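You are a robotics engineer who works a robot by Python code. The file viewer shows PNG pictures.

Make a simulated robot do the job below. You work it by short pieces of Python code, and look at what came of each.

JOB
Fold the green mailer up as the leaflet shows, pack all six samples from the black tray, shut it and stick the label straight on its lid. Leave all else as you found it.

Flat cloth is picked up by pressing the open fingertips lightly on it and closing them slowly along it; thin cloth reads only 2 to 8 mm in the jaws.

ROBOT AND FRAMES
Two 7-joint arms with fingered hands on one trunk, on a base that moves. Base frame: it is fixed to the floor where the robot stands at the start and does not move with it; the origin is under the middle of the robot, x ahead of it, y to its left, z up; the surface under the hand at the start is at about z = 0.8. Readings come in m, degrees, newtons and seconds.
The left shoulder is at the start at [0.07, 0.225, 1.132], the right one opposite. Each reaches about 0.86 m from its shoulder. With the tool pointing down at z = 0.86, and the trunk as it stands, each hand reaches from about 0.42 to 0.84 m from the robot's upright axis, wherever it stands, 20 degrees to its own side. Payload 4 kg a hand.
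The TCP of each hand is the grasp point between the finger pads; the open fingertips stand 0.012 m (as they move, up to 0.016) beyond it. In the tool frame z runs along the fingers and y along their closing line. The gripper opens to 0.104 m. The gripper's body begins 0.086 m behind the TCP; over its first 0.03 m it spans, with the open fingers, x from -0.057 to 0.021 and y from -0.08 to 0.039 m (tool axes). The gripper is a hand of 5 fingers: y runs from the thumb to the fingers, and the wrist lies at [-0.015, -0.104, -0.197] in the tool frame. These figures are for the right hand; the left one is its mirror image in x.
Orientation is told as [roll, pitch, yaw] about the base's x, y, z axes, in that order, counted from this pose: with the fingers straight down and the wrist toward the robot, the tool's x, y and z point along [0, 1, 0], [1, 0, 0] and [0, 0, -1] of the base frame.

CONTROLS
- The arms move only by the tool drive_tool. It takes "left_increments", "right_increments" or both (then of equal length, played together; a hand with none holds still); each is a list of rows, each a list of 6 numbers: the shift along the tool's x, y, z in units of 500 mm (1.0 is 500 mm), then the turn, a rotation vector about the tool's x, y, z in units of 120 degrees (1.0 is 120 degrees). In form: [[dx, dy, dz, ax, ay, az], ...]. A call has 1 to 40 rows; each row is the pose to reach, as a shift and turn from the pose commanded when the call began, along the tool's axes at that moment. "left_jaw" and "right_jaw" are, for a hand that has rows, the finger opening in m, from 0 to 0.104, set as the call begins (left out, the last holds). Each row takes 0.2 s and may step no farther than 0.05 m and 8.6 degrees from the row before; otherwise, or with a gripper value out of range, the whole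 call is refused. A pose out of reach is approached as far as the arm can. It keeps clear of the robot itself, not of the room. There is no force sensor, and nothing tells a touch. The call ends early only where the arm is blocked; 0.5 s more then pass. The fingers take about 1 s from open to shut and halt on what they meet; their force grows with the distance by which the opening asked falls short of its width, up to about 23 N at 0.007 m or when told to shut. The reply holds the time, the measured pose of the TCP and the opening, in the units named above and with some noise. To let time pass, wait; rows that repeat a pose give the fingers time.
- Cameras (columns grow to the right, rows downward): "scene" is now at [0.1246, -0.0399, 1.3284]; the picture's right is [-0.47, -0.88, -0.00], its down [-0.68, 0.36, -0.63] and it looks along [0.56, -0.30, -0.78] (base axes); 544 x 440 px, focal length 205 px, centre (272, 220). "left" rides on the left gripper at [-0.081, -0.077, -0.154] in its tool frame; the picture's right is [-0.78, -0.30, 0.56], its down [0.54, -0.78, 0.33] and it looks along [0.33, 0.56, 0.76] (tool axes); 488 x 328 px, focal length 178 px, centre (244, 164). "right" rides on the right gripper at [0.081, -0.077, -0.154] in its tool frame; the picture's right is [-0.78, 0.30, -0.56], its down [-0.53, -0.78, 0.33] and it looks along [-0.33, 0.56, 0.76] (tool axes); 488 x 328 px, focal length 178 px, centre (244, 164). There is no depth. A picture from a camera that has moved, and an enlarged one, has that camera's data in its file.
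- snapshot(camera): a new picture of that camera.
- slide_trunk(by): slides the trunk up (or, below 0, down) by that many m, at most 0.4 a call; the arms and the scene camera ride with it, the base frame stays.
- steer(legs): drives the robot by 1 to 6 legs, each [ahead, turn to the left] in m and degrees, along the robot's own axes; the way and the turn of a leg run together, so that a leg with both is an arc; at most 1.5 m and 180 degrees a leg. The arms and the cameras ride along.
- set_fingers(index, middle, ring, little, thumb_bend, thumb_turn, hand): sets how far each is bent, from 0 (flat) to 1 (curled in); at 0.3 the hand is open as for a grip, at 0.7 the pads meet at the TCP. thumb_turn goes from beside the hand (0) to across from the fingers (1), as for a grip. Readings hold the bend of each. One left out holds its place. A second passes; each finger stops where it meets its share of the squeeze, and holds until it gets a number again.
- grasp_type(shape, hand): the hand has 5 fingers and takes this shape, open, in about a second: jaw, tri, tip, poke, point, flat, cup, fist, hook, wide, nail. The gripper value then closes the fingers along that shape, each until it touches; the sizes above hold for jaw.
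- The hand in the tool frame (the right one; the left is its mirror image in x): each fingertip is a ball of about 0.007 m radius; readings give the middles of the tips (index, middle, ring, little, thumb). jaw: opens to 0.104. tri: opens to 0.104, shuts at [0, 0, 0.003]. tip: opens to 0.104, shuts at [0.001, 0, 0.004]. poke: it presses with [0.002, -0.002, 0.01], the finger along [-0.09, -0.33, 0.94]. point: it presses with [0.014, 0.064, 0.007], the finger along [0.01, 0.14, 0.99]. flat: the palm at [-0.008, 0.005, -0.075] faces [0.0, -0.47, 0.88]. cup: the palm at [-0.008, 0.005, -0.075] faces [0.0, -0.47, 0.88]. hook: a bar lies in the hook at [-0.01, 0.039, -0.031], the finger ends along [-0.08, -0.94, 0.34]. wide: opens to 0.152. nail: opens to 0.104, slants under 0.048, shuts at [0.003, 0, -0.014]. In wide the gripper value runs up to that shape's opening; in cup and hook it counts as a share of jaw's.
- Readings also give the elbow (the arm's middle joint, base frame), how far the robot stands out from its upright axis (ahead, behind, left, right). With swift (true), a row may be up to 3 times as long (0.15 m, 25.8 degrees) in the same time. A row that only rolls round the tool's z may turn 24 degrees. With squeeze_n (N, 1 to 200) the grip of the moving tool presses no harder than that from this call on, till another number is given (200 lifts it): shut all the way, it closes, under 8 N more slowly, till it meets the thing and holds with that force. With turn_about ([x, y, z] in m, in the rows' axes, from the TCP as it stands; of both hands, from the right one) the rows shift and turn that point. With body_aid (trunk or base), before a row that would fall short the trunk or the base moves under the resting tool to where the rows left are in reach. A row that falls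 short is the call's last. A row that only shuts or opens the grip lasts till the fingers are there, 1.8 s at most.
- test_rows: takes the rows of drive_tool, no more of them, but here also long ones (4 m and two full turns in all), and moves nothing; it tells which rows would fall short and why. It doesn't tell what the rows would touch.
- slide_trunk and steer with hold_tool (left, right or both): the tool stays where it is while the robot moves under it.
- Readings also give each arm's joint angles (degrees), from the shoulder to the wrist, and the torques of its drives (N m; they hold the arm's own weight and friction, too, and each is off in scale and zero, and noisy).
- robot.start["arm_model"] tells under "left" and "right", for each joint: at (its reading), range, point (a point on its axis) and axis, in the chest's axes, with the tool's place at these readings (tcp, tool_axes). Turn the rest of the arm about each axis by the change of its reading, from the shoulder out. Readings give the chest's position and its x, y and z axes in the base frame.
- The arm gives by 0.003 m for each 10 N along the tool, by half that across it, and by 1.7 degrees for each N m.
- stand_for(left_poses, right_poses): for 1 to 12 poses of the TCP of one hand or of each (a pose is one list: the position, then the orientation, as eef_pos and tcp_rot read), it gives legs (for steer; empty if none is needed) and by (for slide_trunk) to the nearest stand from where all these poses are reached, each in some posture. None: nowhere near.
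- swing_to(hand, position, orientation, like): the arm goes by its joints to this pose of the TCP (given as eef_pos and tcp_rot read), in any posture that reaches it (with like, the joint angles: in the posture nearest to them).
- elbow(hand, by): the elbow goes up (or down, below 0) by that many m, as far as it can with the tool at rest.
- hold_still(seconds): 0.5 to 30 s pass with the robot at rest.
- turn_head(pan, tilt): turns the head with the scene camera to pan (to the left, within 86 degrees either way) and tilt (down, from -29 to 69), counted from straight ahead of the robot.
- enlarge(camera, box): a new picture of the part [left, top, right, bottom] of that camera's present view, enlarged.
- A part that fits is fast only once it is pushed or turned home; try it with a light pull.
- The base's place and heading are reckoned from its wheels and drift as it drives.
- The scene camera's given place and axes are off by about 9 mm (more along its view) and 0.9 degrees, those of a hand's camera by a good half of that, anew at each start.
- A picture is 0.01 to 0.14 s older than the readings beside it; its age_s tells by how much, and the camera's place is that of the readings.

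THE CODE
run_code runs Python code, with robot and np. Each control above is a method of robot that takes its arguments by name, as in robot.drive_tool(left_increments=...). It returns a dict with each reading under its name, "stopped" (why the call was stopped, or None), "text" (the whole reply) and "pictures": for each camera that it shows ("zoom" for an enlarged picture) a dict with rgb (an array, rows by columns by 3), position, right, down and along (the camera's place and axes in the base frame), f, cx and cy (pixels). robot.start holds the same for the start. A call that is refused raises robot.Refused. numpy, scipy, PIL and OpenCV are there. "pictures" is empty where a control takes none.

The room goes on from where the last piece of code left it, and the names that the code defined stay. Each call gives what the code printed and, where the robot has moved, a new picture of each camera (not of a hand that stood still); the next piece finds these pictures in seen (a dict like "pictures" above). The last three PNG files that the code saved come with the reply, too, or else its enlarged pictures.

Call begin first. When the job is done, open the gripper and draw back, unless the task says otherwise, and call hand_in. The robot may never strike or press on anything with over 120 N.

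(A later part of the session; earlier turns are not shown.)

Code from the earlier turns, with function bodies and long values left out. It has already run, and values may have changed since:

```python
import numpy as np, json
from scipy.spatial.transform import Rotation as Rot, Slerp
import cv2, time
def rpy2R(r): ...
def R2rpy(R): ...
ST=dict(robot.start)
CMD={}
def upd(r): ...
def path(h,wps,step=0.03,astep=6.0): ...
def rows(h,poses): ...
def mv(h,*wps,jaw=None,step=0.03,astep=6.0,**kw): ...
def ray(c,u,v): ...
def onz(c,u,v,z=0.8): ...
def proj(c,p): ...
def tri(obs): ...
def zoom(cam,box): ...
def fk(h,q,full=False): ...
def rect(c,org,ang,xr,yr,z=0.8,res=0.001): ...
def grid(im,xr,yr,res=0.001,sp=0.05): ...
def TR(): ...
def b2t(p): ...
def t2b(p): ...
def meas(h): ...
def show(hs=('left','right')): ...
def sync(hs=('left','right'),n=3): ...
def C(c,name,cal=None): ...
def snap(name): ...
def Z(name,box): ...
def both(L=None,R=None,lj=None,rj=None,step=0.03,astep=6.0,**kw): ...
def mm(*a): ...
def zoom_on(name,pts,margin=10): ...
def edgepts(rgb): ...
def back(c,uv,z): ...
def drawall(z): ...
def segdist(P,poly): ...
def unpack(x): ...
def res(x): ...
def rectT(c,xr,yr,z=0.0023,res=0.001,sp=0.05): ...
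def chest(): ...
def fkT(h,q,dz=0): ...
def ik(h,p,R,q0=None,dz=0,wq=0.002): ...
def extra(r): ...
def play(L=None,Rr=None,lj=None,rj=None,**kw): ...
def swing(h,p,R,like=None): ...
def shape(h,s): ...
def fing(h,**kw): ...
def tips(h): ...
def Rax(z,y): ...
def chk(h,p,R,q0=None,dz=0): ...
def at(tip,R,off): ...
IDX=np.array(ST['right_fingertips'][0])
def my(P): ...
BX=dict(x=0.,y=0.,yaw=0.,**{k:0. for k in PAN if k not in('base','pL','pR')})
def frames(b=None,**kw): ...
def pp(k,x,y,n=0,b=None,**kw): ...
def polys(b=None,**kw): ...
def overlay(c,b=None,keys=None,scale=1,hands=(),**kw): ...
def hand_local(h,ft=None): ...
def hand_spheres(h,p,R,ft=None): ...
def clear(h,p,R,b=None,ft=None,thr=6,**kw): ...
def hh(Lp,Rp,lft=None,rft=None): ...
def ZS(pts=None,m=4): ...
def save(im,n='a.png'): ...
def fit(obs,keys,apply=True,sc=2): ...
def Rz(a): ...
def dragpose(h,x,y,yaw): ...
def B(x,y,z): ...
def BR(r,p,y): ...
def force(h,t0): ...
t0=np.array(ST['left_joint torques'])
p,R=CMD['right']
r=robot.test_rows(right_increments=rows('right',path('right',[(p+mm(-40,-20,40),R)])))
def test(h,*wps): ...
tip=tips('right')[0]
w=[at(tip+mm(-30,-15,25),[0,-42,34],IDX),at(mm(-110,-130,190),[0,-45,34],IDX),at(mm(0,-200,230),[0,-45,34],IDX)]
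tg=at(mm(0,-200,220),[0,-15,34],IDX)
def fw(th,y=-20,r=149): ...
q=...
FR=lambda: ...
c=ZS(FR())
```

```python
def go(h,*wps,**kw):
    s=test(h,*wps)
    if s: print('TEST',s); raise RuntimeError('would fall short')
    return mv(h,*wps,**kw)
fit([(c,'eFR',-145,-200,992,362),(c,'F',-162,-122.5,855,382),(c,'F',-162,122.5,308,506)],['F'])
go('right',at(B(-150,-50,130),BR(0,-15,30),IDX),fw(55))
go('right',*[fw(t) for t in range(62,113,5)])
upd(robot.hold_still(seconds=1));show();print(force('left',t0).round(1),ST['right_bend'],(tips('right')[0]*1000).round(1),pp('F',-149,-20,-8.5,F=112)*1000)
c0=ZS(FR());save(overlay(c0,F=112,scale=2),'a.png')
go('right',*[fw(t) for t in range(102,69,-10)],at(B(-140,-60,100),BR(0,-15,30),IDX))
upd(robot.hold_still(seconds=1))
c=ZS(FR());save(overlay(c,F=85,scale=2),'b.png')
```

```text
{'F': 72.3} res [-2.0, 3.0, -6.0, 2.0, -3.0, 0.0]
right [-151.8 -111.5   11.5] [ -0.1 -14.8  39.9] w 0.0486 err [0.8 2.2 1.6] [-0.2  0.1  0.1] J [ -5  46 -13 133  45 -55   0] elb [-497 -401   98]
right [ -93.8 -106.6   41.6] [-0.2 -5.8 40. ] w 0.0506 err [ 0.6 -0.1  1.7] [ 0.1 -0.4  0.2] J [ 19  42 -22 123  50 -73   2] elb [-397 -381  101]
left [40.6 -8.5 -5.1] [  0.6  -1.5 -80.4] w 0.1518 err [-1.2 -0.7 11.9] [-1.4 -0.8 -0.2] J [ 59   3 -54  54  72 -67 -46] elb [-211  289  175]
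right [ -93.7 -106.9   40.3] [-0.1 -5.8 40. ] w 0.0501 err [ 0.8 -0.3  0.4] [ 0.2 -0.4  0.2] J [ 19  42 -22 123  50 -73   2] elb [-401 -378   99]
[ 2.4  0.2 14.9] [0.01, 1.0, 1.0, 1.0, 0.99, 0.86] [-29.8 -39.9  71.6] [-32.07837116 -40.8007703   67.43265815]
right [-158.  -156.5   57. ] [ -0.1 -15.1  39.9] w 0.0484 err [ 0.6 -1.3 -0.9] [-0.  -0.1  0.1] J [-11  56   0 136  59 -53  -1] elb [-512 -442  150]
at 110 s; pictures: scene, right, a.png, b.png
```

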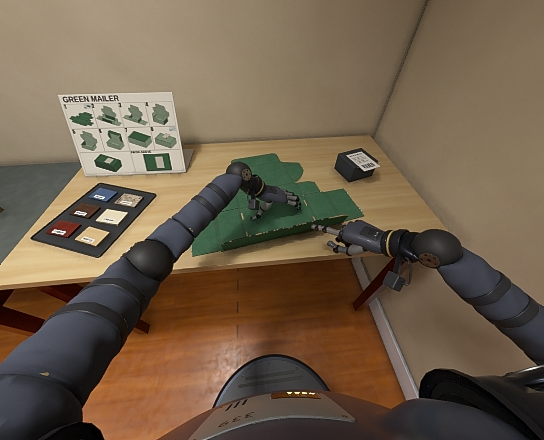

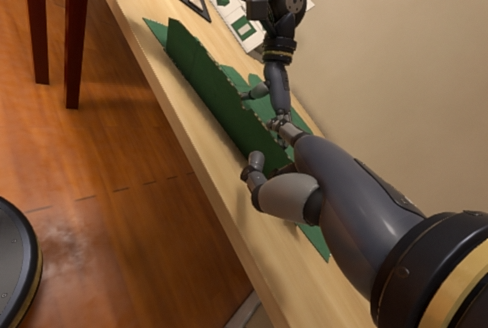

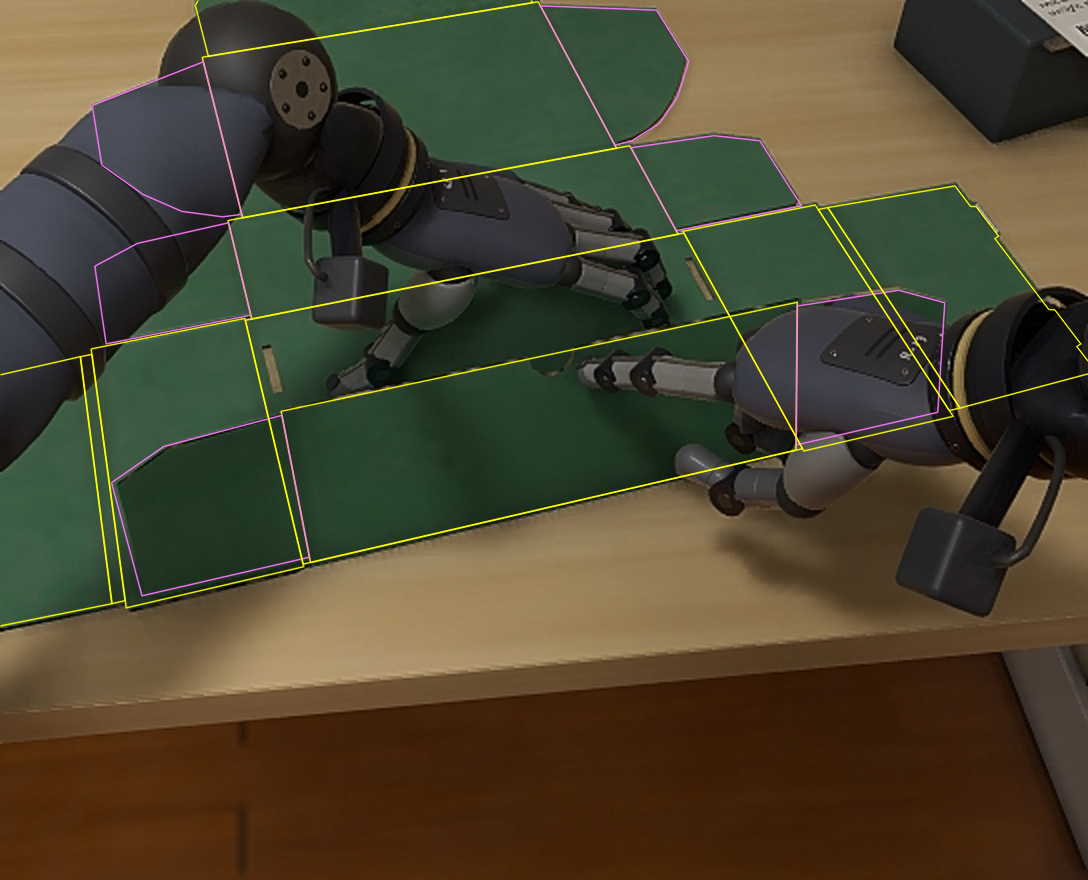

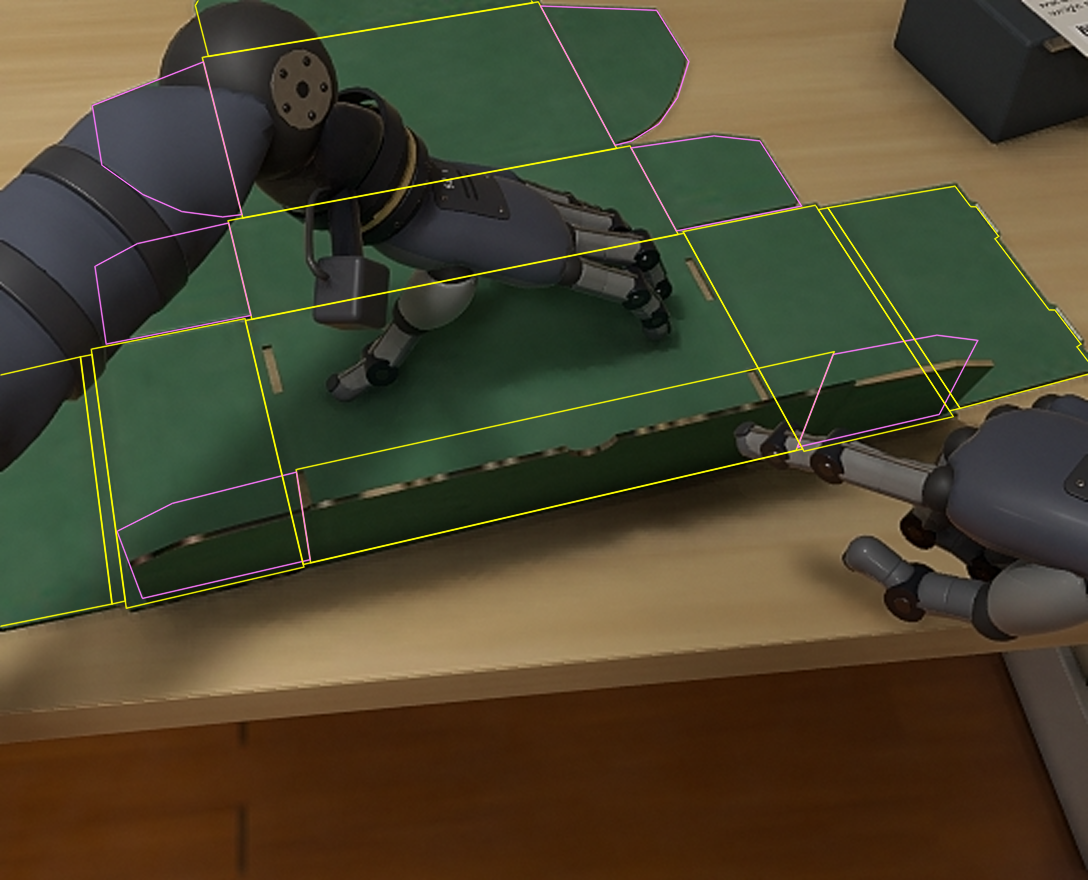

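```python
print(clear('left',*meas('left'),F=132),hh(meas('left'),fw(130)),clear('right',*fw(130),F=130))
go('right',fw(60),*[fw(t) for t in range(65,131,5)])
upd(robot.hold_still(seconds=1));show();print(force('left',t0).round(1),ST['right_bend'],(tips('right')[0]*1000).round(1),pp('F',-149,-20,-8.5,F=130)*1000)
c0=ZS(FR());save(overlay(c0,F=130,scale=2),'a.png')
go('right',*[fw(t) for t in range(120,69,-10)],at(B(-140,-60,100),BR(0,-15,30),IDX))
upd(robot.hold_still(seconds=1))
c=ZS(FR());save(overlay(c,F=85,scale=2),'b.png')
```

```text
{'idx-base': 1, 'mid-base': -1, 'ring-base': 4, 'thumb-base': -1, 'idx-table': 4, 'mid-table': 2, 'ring-table': 6, 'thumb-table': 2} (29, 'palm', 'idx') {'idx-F': 2}
right [ -77.2 -104.6   40.8] [-0.5 -0.5 40. ] w 0.0474 err [-0.4  0.   0.9] [-0.1 -0.7  0.2] J [ 26  39 -27 118  50 -80   3] elb [-363 -366  106]
left [40.1 -9.8 -5.9] [  0.6  -1.4 -80.3] w 0.1518 err [-1.7 -2.1 11.1] [-1.3 -0.8 -0.1] J [ 59   3 -54  54  72 -67 -46] elb [-215  284  172]
right [ -77.2 -106.    40.4] [-0.3 -0.3 39.9] w 0.0484 err [-0.3 -1.3  0.5] [-0.  -0.4  0.1] J [ 27  39 -27 118  50 -80   3] elb [-362 -368  107]
[ 2.7 -0.5 14.2] [0.03, 1.0, 1.0, 1.0, 0.99, 0.86] [-12.9 -37.4  62. ] [-12.75846972 -37.46364387  58.75471681]
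right [-160.4 -155.3   57.8] [ -0.2 -15.2  39.8] w 0.0483 err [-1.8 -0.  -0.1] [-0.  -0.3 -0. ] J [-11  57   0 136  58 -52   0] elb [-511 -442  151]
at 118 s; pictures: scene, a.png, b.png
```

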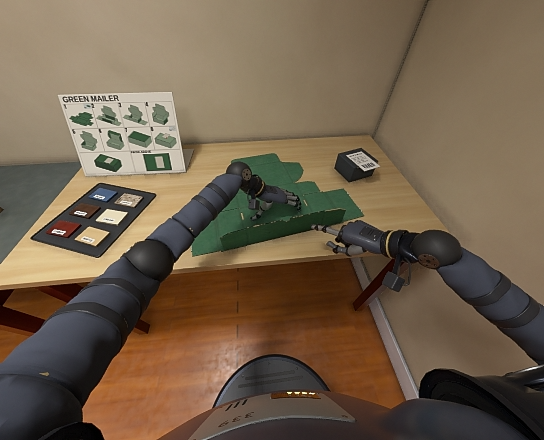

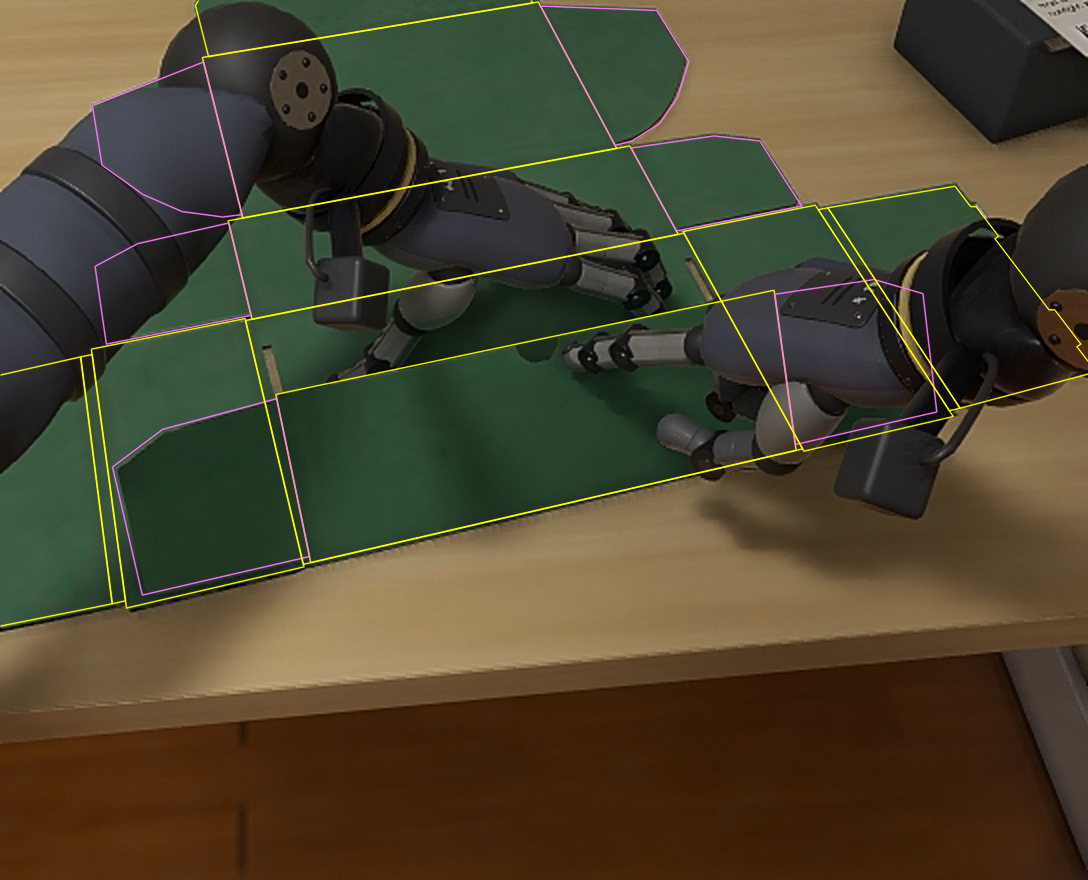

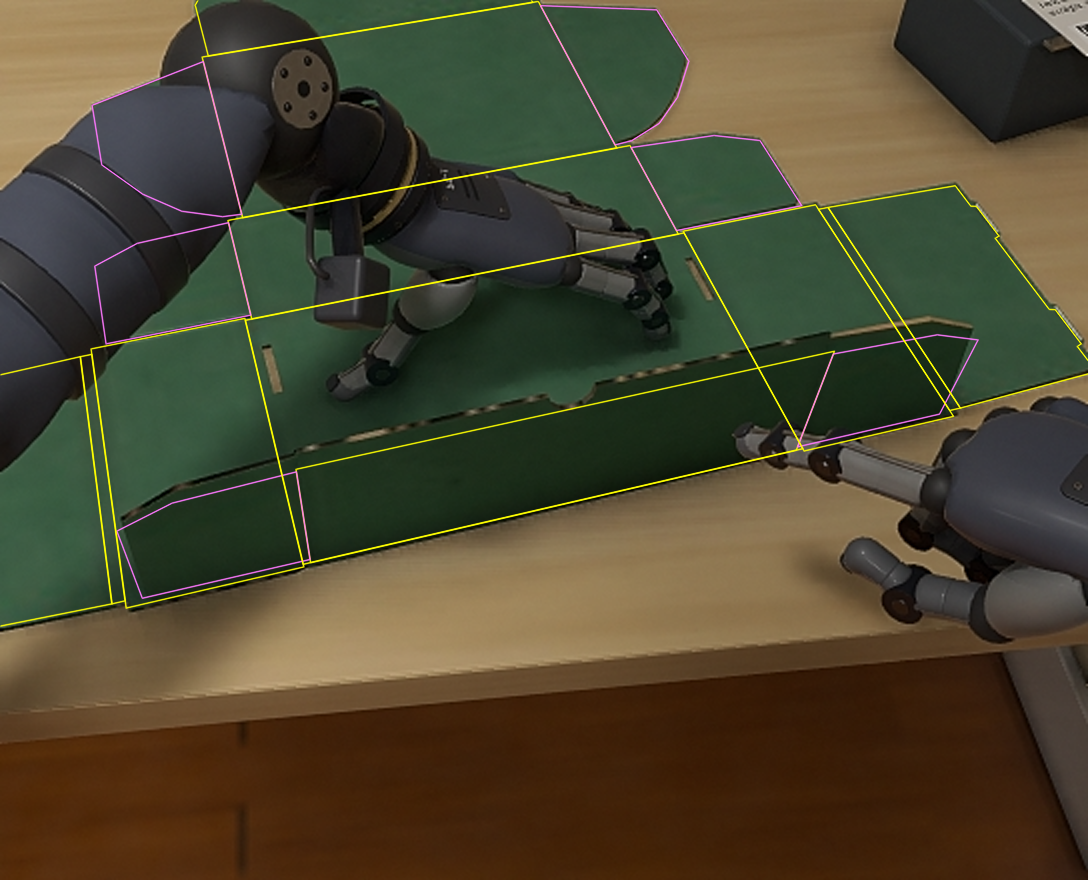

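```python
fit([(c,'eFR',-145,-200,972,327),(c,'F',-162,-122.5,831,333),(c,'F',-162,122.5,295,450)],['F'])
go('right',at(mm(-60,-200,180),[0,-15,45],IDX))
p,R=CMD['left'];go('left',(p+mm(0,0,40),R),(B(-20,40,150),BR(0,0,-45)))
shape('left','jaw')
go('left',(B(-81,0,130),BR(0,0,0)),jaw=0.06)
sync(('left',))
go('left',(B(-81,0,130),BR(0,0,0)),(B(-81,0,48),BR(0,0,0)))
print(clear('left',*meas('left')))
c=ZS(FR());save(overlay(c,scale=2),'b.png')
```

```text
{'F': 91.0} res [-2.0, 1.0, -6.0, 3.0, -3.0, 2.0]
right [-111.9 -267.5  139.8] [  0.3 -15.1  44.8] w 0.0483 err [ 0.1 -0.5  1.9] [ 0.3  0.1 -0.1] J [ -8  69  17 118  97 -59 -27] elb [-491 -475  219]
left [  0.4  28.5 151.9] [  0.   -0.5 -35. ] w 0.1518 err [-0.1  2.8  1.9] [-0.3 -0.4  0.2] J [ 64  12 -52  95  45 -87  26] elb [-204  342  198]
left [-54.7 -22.1 130.8] [-0.3 -0.4  9.8] w 0.0609 err [-1.8  2.   0.8] [-0.2 -0.4  0. ] J [  76    2  -76   96   38 -107   89] elb [-181  277  259]
left [-51.  -25.   44.4] [-0.2  0.2  9.8] w 0.0609 err [ 1.8 -0.9 -3.6] [-0.2  0.2  0. ] J [ 71   2 -86  92  35 -97  94] elb [-187  278  230]
{}
at 128 s; pictures: scene, right, left, b.png
```

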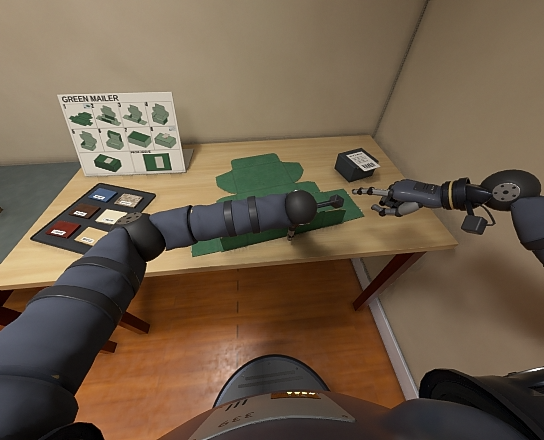

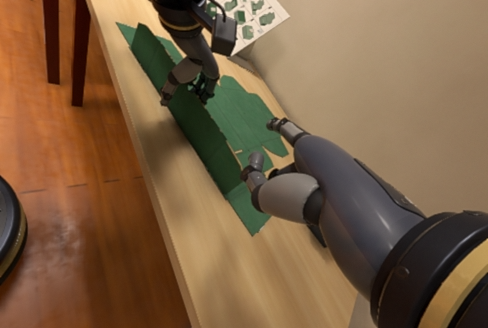

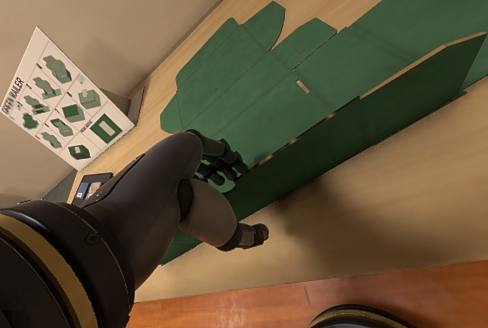

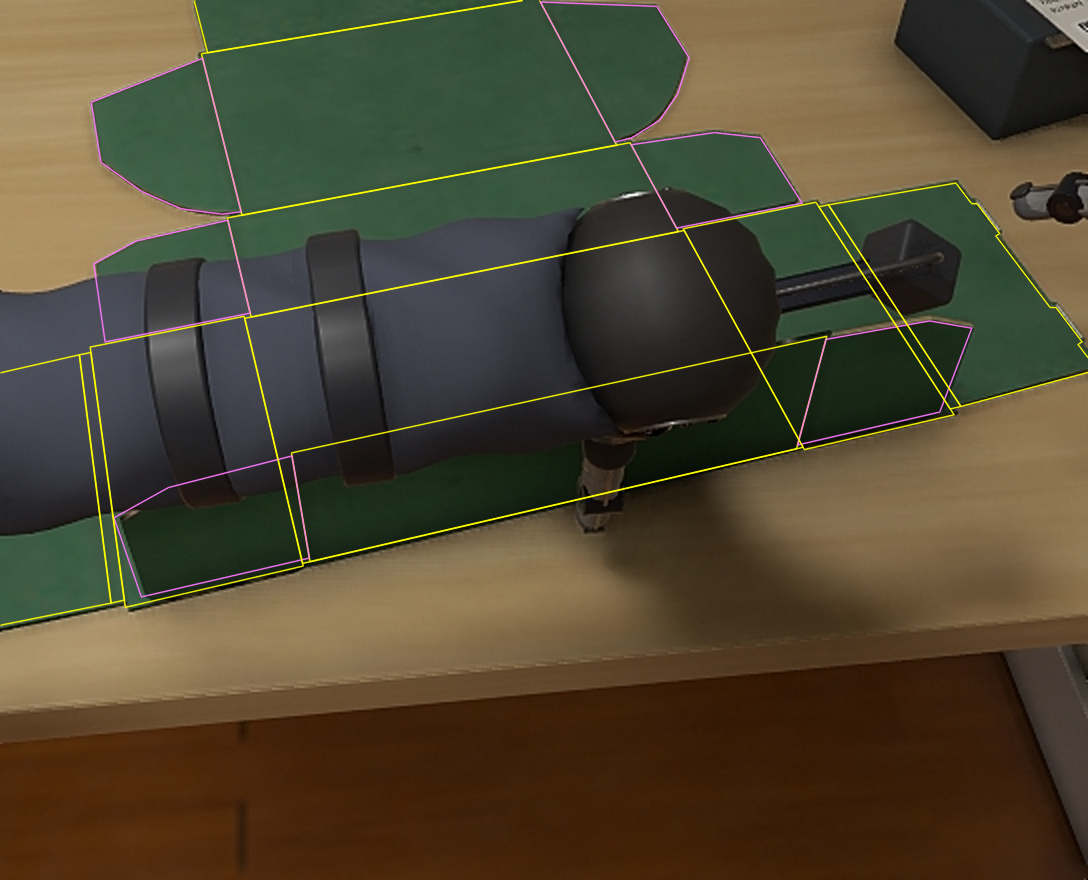

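```python
def jaw(h,w,**kw):
    r=play(**({'L':[CMD[h]],'lj':w} if h=='left' else {'Rr':[CMD[h]],'rj':w}),**kw);print(h,'w',ST[h+'_gripper_width'],ST[h+'_bend']);return r
jaw('left',0.0,squeeze_n=200)
p,R=CMD['left'];go('left',(p+mm(0,0,6),R))
go('left',dragpose('left',-30,50,0),step=0.01,astep=2);BX.update(x=-30,y=50,yaw=0)
c=ZS();save(overlay(c,scale=2),'a.png')
p,R=CMD['left'];go('left',(p+mm(8,0,80),[0,8,0]),step=0.015)
upd(robot.hold_still(seconds=0.5))
c=ZS();save(overlay(c,scale=2),'b.png')
```

```text
left w 0.0001 [0.7, 0.71, 0.71, 0.71, 0.68, 1.0]
left [-51.8 -25.5  51.6] [-0.2  0.2  9.6] w 0.0001 err [ 1.  -1.4 -2.4] [-0.2  0.2 -0.2] J [ 72   2 -85  92  35 -98  94] elb [-187  280  230]
left [-111.2   50.4   53.7] [-0.2  0.4  0.2] w 0.0001 err [-0.2  0.4 -0.3] [-0.2  0.4  0.2] J [ 71  19 -86 117  36 -98  92] elb [-203  376  227]
left [-103.8   47.6  134.8] [0.2 8.6 0.2] w 0.0001 err [-0.8 -2.4  0.8] [0.2 0.6 0.2] J [  80   17  -77  112   55 -102   86] elb [-186  367  279]
at 135 s; pictures: scene, left, a.png, b.png
```

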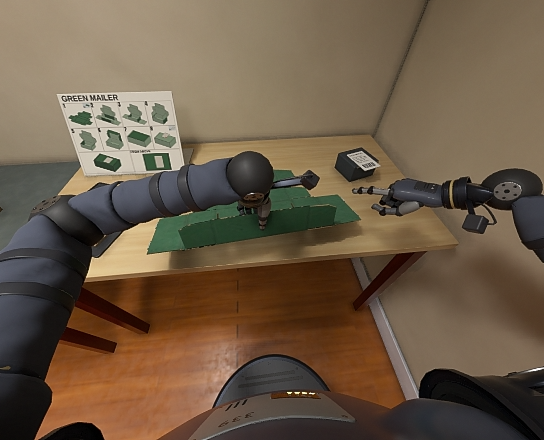

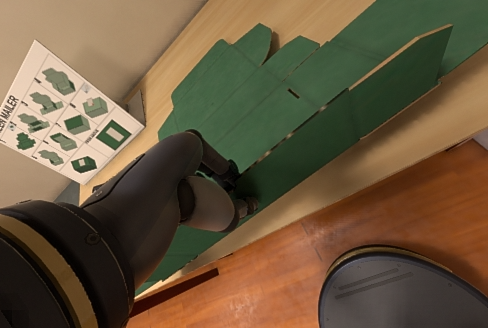

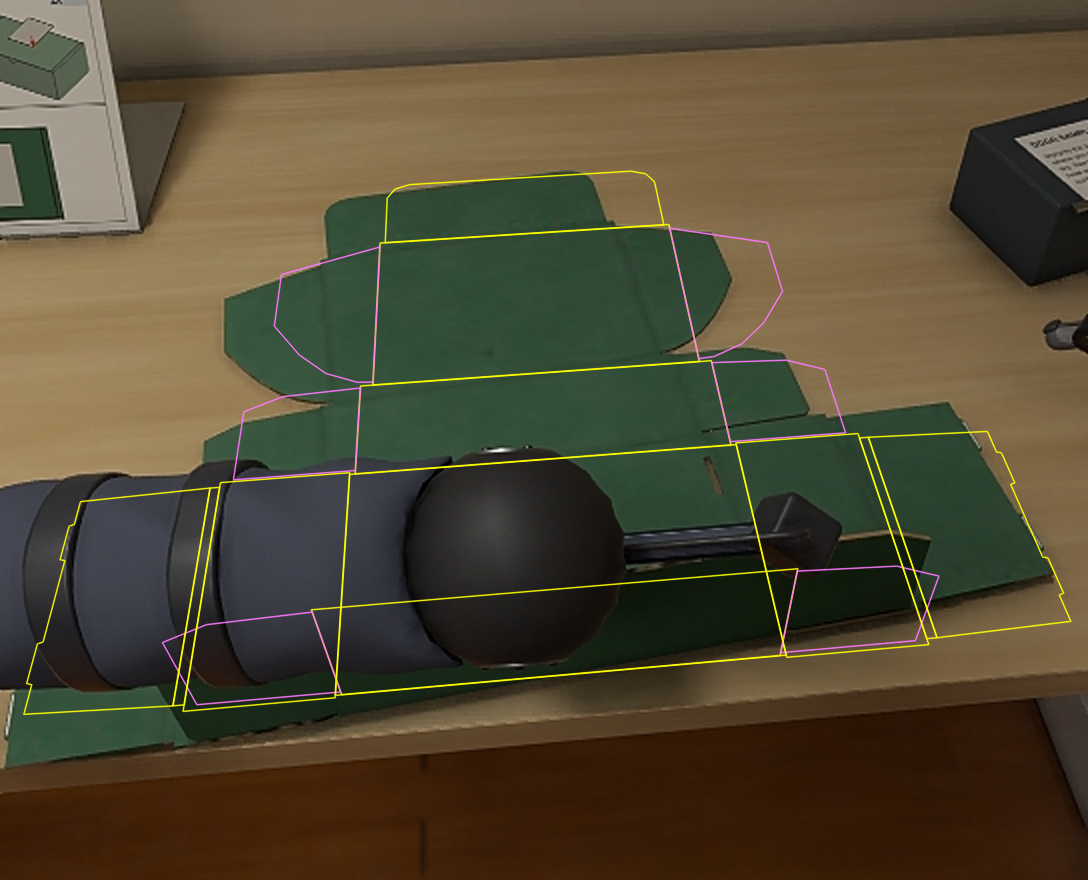

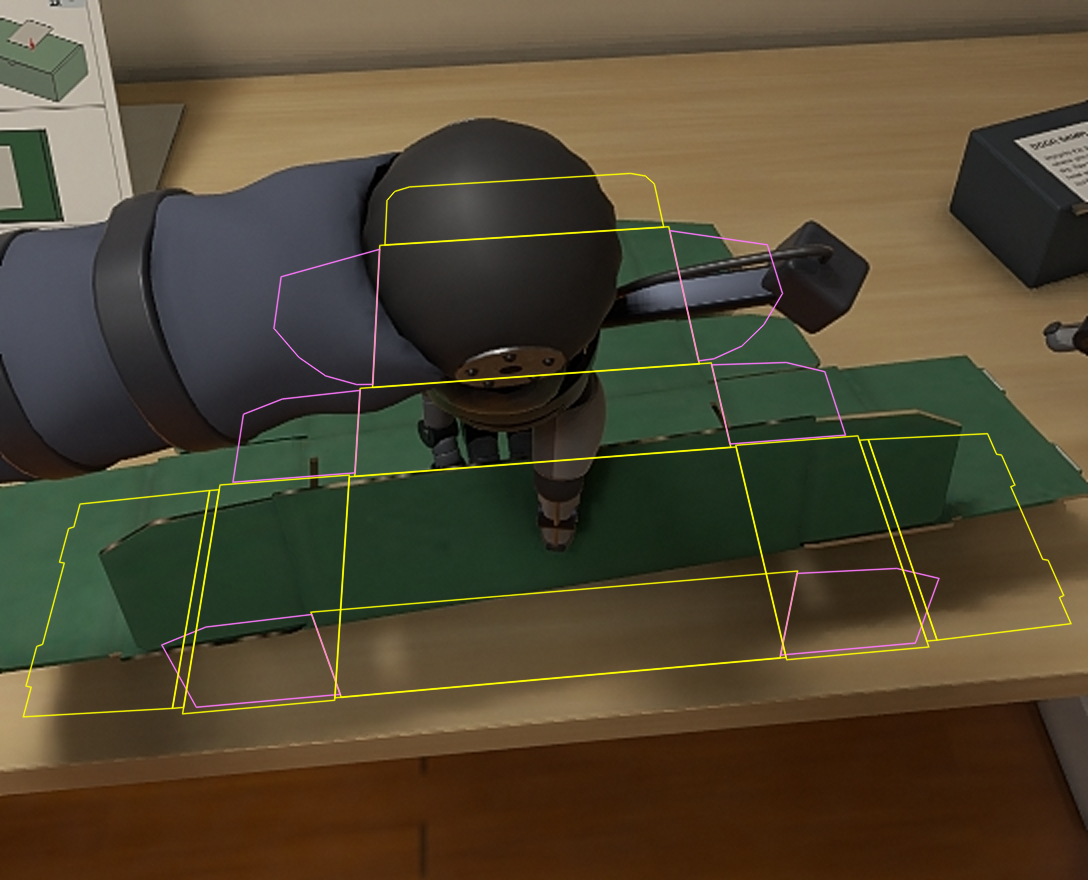

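```python
p,R=CMD['left'];go('left',(p+mm(0,0,10),Rz(-7)@R),astep=2)
go('right',at(mm(60,-280,130),[0,-20,60],IDX))
upd(robot.hold_still(seconds=0.5))
cr=C(snap('right'),'right');cl=C(snap('left'),'left')
BX.update(z=75,pitch=11,x=-20,B=8,lid=3)
save(overlay(cr,scale=2),'a.png');save(overlay(cl,scale=2),'b.png')
c=ZS();save(overlay(c,scale=2),'c.png')
```

```text
left [-102.1   50.2  144.9] [-0.   8.5 -6.8] w 0.0001 err [0.9 0.2 0.9] [0.1 0.5 0.2] J [ 81  19 -76 112  57 -99  79] elb [-188  374  284]
right [  30.7 -355.5   78.8] [  0.  -20.1  60.1] w 0.0483 err [ 1.6 -0.8 -1.9] [ 0.1 -0.   0.1] J [ 43  50 -16  58 102 -83 -73] elb [-336 -414  189]
at 140 s; pictures: scene, right, left, a.png, b.png, c.png
```

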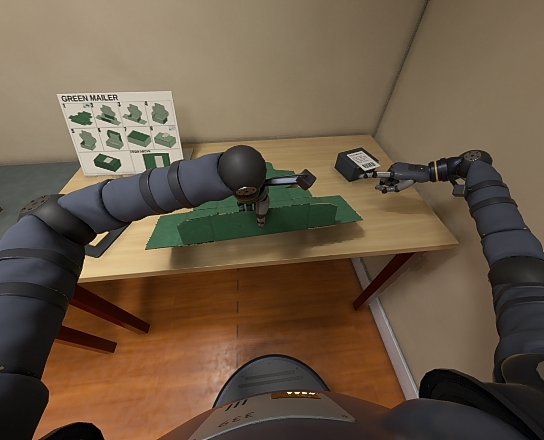

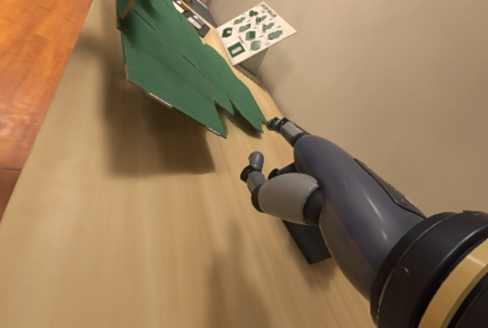

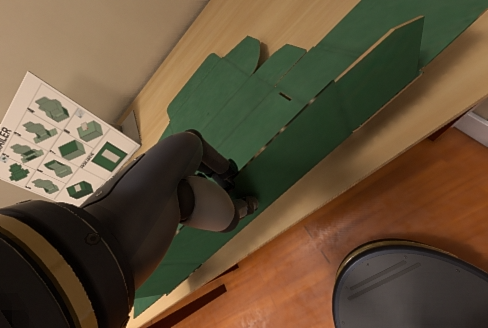

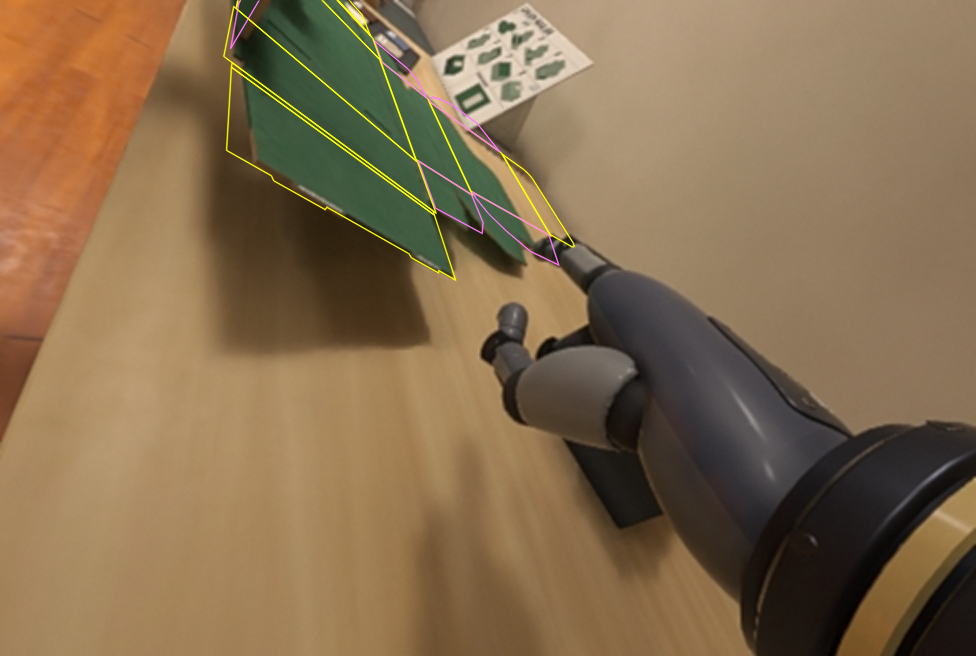

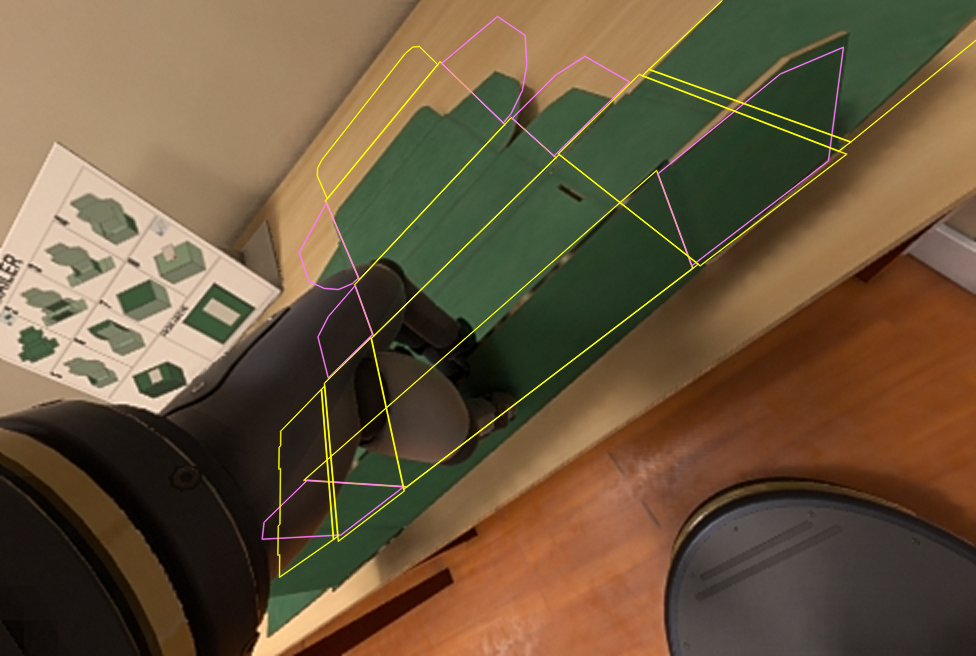

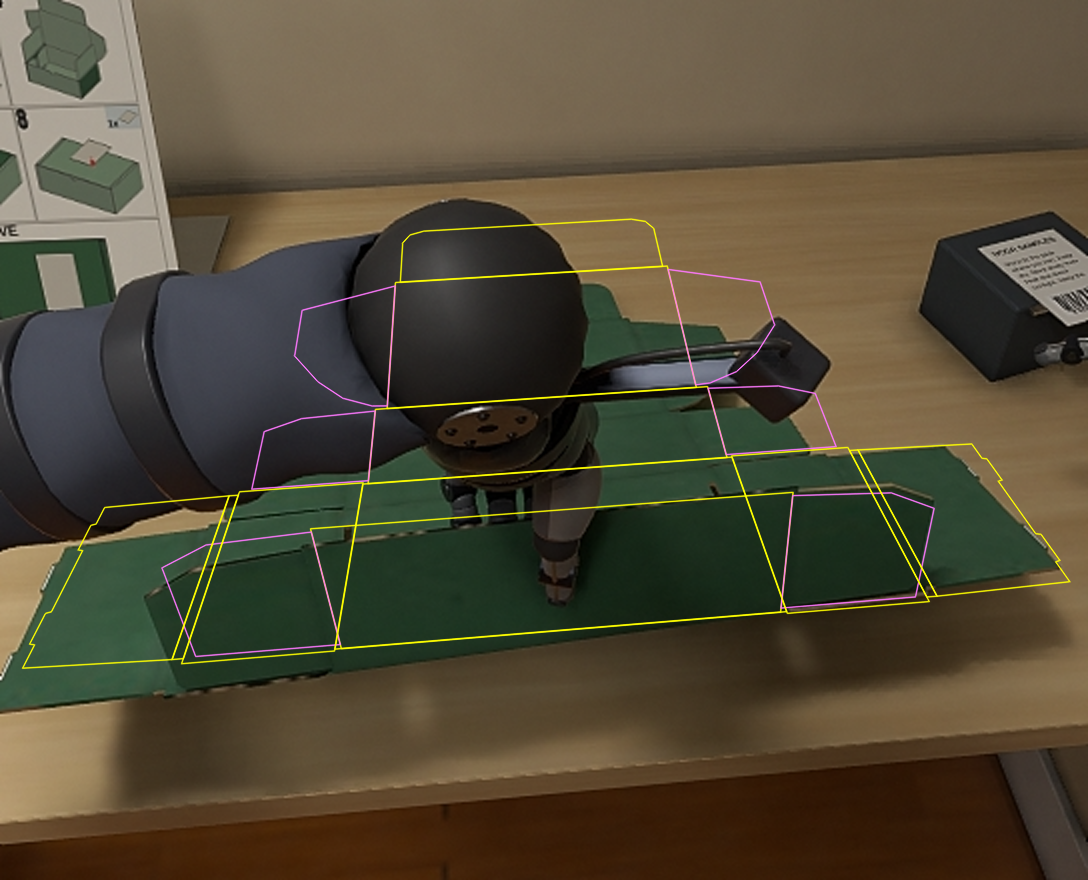

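```python
BX['roll']=0
fit([(cl,'wR',290,-187.5,496,72),(cl,'wR',231,-187.5,520,80),(cl,'eBR',145,-200,575,89),(cl,'eBR',84,-200,613,93),(cl,'eFR',-145,-200,847,33),(cl,'eFR',-84,-200,842,141),(cl,'base',43,-120,570,192),(cl,'T',392,-104,424,107),(cl,'IL',-75.5,294,269,635),
(cr,'IR',-75.5,-294,254,160),(cr,'IR',75.5,-294,450,272),(cr,'wR',290,-187.5,523,264),(c,'IR',75.5,-294,952,447),(c,'IR',-75.5,-294,1062,571),(c,'IL',75.5,294,66,548),(c,'eFL',-145,200,146,597),(c,'eFR',-145,-200,935,500)],['x','y','z','yaw','pitch','roll','B','lid','F','SR','SL'])
for a in[('eBR',84,-200),('eBR',145,-200),('B',162,-122),('wR',198,-167),('wR',231,-187),('wR',290,-187),('T',397,0),('IR',75,-294),('IR',-75,-294)]: print(a,(pp(*a)*1000).round())
save(overlay(cl,scale=2),'b.png')
```

```text
{'x': -37.1, 'y': 54.7, 'z': 82.0, 'yaw': 5.2, 'pitch': 13.4, 'roll': 1.3, 'B': -2.8, 'lid': 6.9, 'F': 89.1, 'SR': -1.5, 'SL': -0.3} res [1.0, -1.0, 2.0, 2.0, 1.0, -2.0, 4.0, 3.0, -0.0, -6.0, -11.0, 8.0, 1.0, -2.0, -0.0, 0.0, 2.0, 3.0, -5.0, -1.0, 4.0, 3.0, 4.0, 2.0, -3.0, -2.0, 4.0, -1.0, -0.0, -1.0, -0.0, 2.0, 3.0, -3.0]
('eBR', 84, -200) [  61. -137.   59.]
('eBR', 145, -200) [ 120. -132.   42.]
('B', 162, -122) [129. -53.  39.]
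('wR', 198, -167) [168. -94.  32.]
('wR', 231, -187) [ 203. -111.   27.]
('wR', 290, -187) [ 261. -106.   17.]
('T', 397, 0) [350.  90.   4.]
('IR', 75, -294) [  60. -231.   55.]
('IR', -75, -294) [ -86. -245.   90.]
at 140 s; pictures: b.png
```

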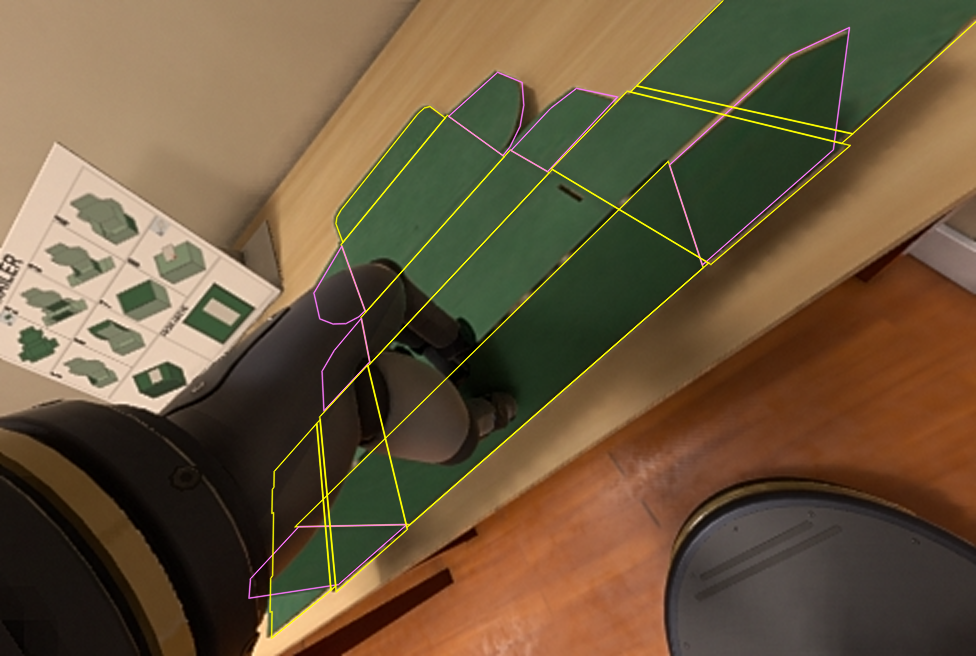

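```python
IDX=np.array(ST['right_fingertips'][0]);print(IDX)
PRN=np.array([[x,y,z] for x in np.linspace(0.19,0.36,6) for y in np.linspace(-0.47,-0.28,6) for z in(0.0,0.09)])
# locate printer corners
cp=ZS([mm(150,-250,0),mm(420,-250,0),mm(150,-520,100),mm(420,-520,100)]);save(cv2.resize(cp['rgb'],None,fx=2,fy=2),'a.png')
for pit in(-25,-20,-15,-10):
  for yaw in(70,85):
    tp=pp('wR',195,-128);tp[2]=0.010
    P=at(tp,[0,pit,yaw],IDX);print(pit,yaw,clear('right',*P,thr=8));
chk('right',*at(tp,[0,-18,75],IDX));print(tp)
```

```text
[ 0.0113  0.0934 -0.0212]
-25 70 {'cam-IR': -26, 'idx-wR': 3, 'idx-table': 3, 'mid-table': -10, 'ring-table': -10, 'lit-table': -10, 'thumb-table': -11}
-25 85 {'idx-wR': 0, 'idx-table': 3, 'mid-table': -10, 'ring-table': -10, 'lit-table': -10, 'thumb-table': -11}
-20 70 {'idx-eBR': 7, 'palm-eBR': 5, 'cam-IR': -10, 'idx-wR': 0, 'idx-table': 3, 'mid-table': -9, 'ring-table': -9, 'lit-table': -9, 'thumb-table': -8}
-20 85 {'idx-wR': -3, 'idx-table': 3, 'mid-table': -9, 'ring-table': -9, 'lit-table': -9, 'thumb-table': -8}
-15 70 {'idx-eBR': 5, 'palm-eBR': 3, 'idx-wR': -3, 'idx-table': 3, 'mid-table': -9, 'ring-table': -9, 'lit-table': -7, 'thumb-table': -7}
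-15 85 {'idx-wR': -6, 'idx-table': 3, 'mid-table': -9, 'ring-table': -9, 'lit-table': -7, 'thumb-table': -7}
-10 70 {'idx-eBR': 5, 'palm-eBR': 4, 'idx-wR': -5, 'idx-table': 3, 'mid-table': -5, 'ring-table': -3, 'lit-table': 1, 'thumb-table': -4}
-10 85 {'idx-wR': -7, 'idx-table': 3, 'mid-table': -5, 'ring-table': -3, 'lit-table': 1, 'thumb-table': -4}
right [  68   14  -43    7  104  -71 -101] err 18.2 elb [-191. -230.  224.] wr [  97. -288.  123.]
[ 0.162191  -0.0556226  0.01     ]
at 140 s; pictures: a.png
```

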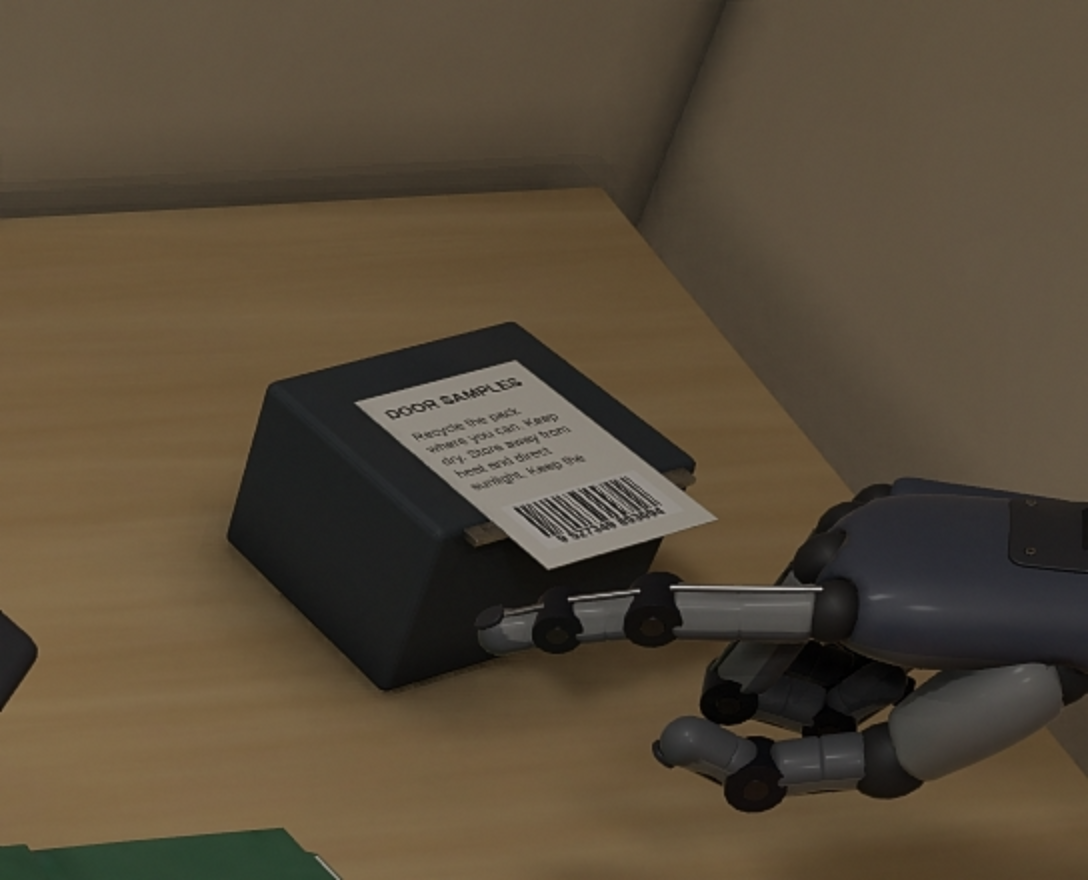

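```python
for n,(u,v) in dict(a=(229,541),b=(385,690)).items(): print(n,onz(cp,u/2,v/2,0).round(3))
for zt in(0.08,0.09,0.1): print(zt,[onz(cp,u/2,v/2,zt).round(3)[:2] for u,v in[(270,385),(442,535),(515,322),(695,465),(552,568),(718,518)]])
r=upd(robot.steer(legs=[[0.09,0]],hold_tool='both'));extra(r);print(ST['robot x, y, heading']);sync();show()
p,R=CMD['left'];go('left',(p+mm(20,0,65),Rot.from_euler('y',8,degrees=True).as_matrix()@R),step=0.015)
upd(robot.hold_still(seconds=0.5))
cr=C(snap('right'),'right');cl=C(snap('left'),'left')
BX.update(z=136,pitch=21,x=-16,B=-2,lid=7)
save(overlay(cr,scale=2),'a.png');save(overlay(cl,scale=2),'b.png')
```

```text
a [ 0.288 -0.293  0.   ]
b [ 0.189 -0.324  0.   ]
0.08 [array([ 0.277, -0.287]), array([ 0.177, -0.318]), array([ 0.311, -0.397]), array([ 0.209, -0.425]), array([ 0.154, -0.349]), array([ 0.177, -0.419])]
0.09 [array([ 0.262, -0.279]), array([ 0.164, -0.309]), array([ 0.294, -0.387]), array([ 0.195, -0.415]), array([ 0.142, -0.34 ]), array([ 0.163, -0.409])]
0.1 [array([ 0.246, -0.272]), array([ 0.151, -0.301]), array([ 0.278, -0.377]), array([ 0.181, -0.405]), array([ 0.129, -0.331]), array([ 0.15 , -0.399])]
[0.0836, -0.0278, -18.3]
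left [-102.6   50.1  144.9] [ 0.   8.5 -6.9] w 0.0001 err [-0.1 -0.   0. ] [-0. -0. -0.] J [  80   17  -77  128   59 -108   94] elb [-95 364 281]
right [  28.7 -354.6   78.7] [  0.1 -20.1  60.1] w 0.0483 err [-0.1  0.   0. ] [-0. -0.  0.] J [ 16  62  -2  81 113 -76 -68] elb [-343 -451  186]
left [-82.4  50.1 208.3] [-0.9 16.4 -6.8] w 0.0001 err [ 0.1  0.1 -1.6] [ 0.1 -0.1  0.3] J [ 97  19 -78 117  82 -98  89] elb [-99 377 373]
at 145 s; pictures: scene, left, a.png, b.png
```

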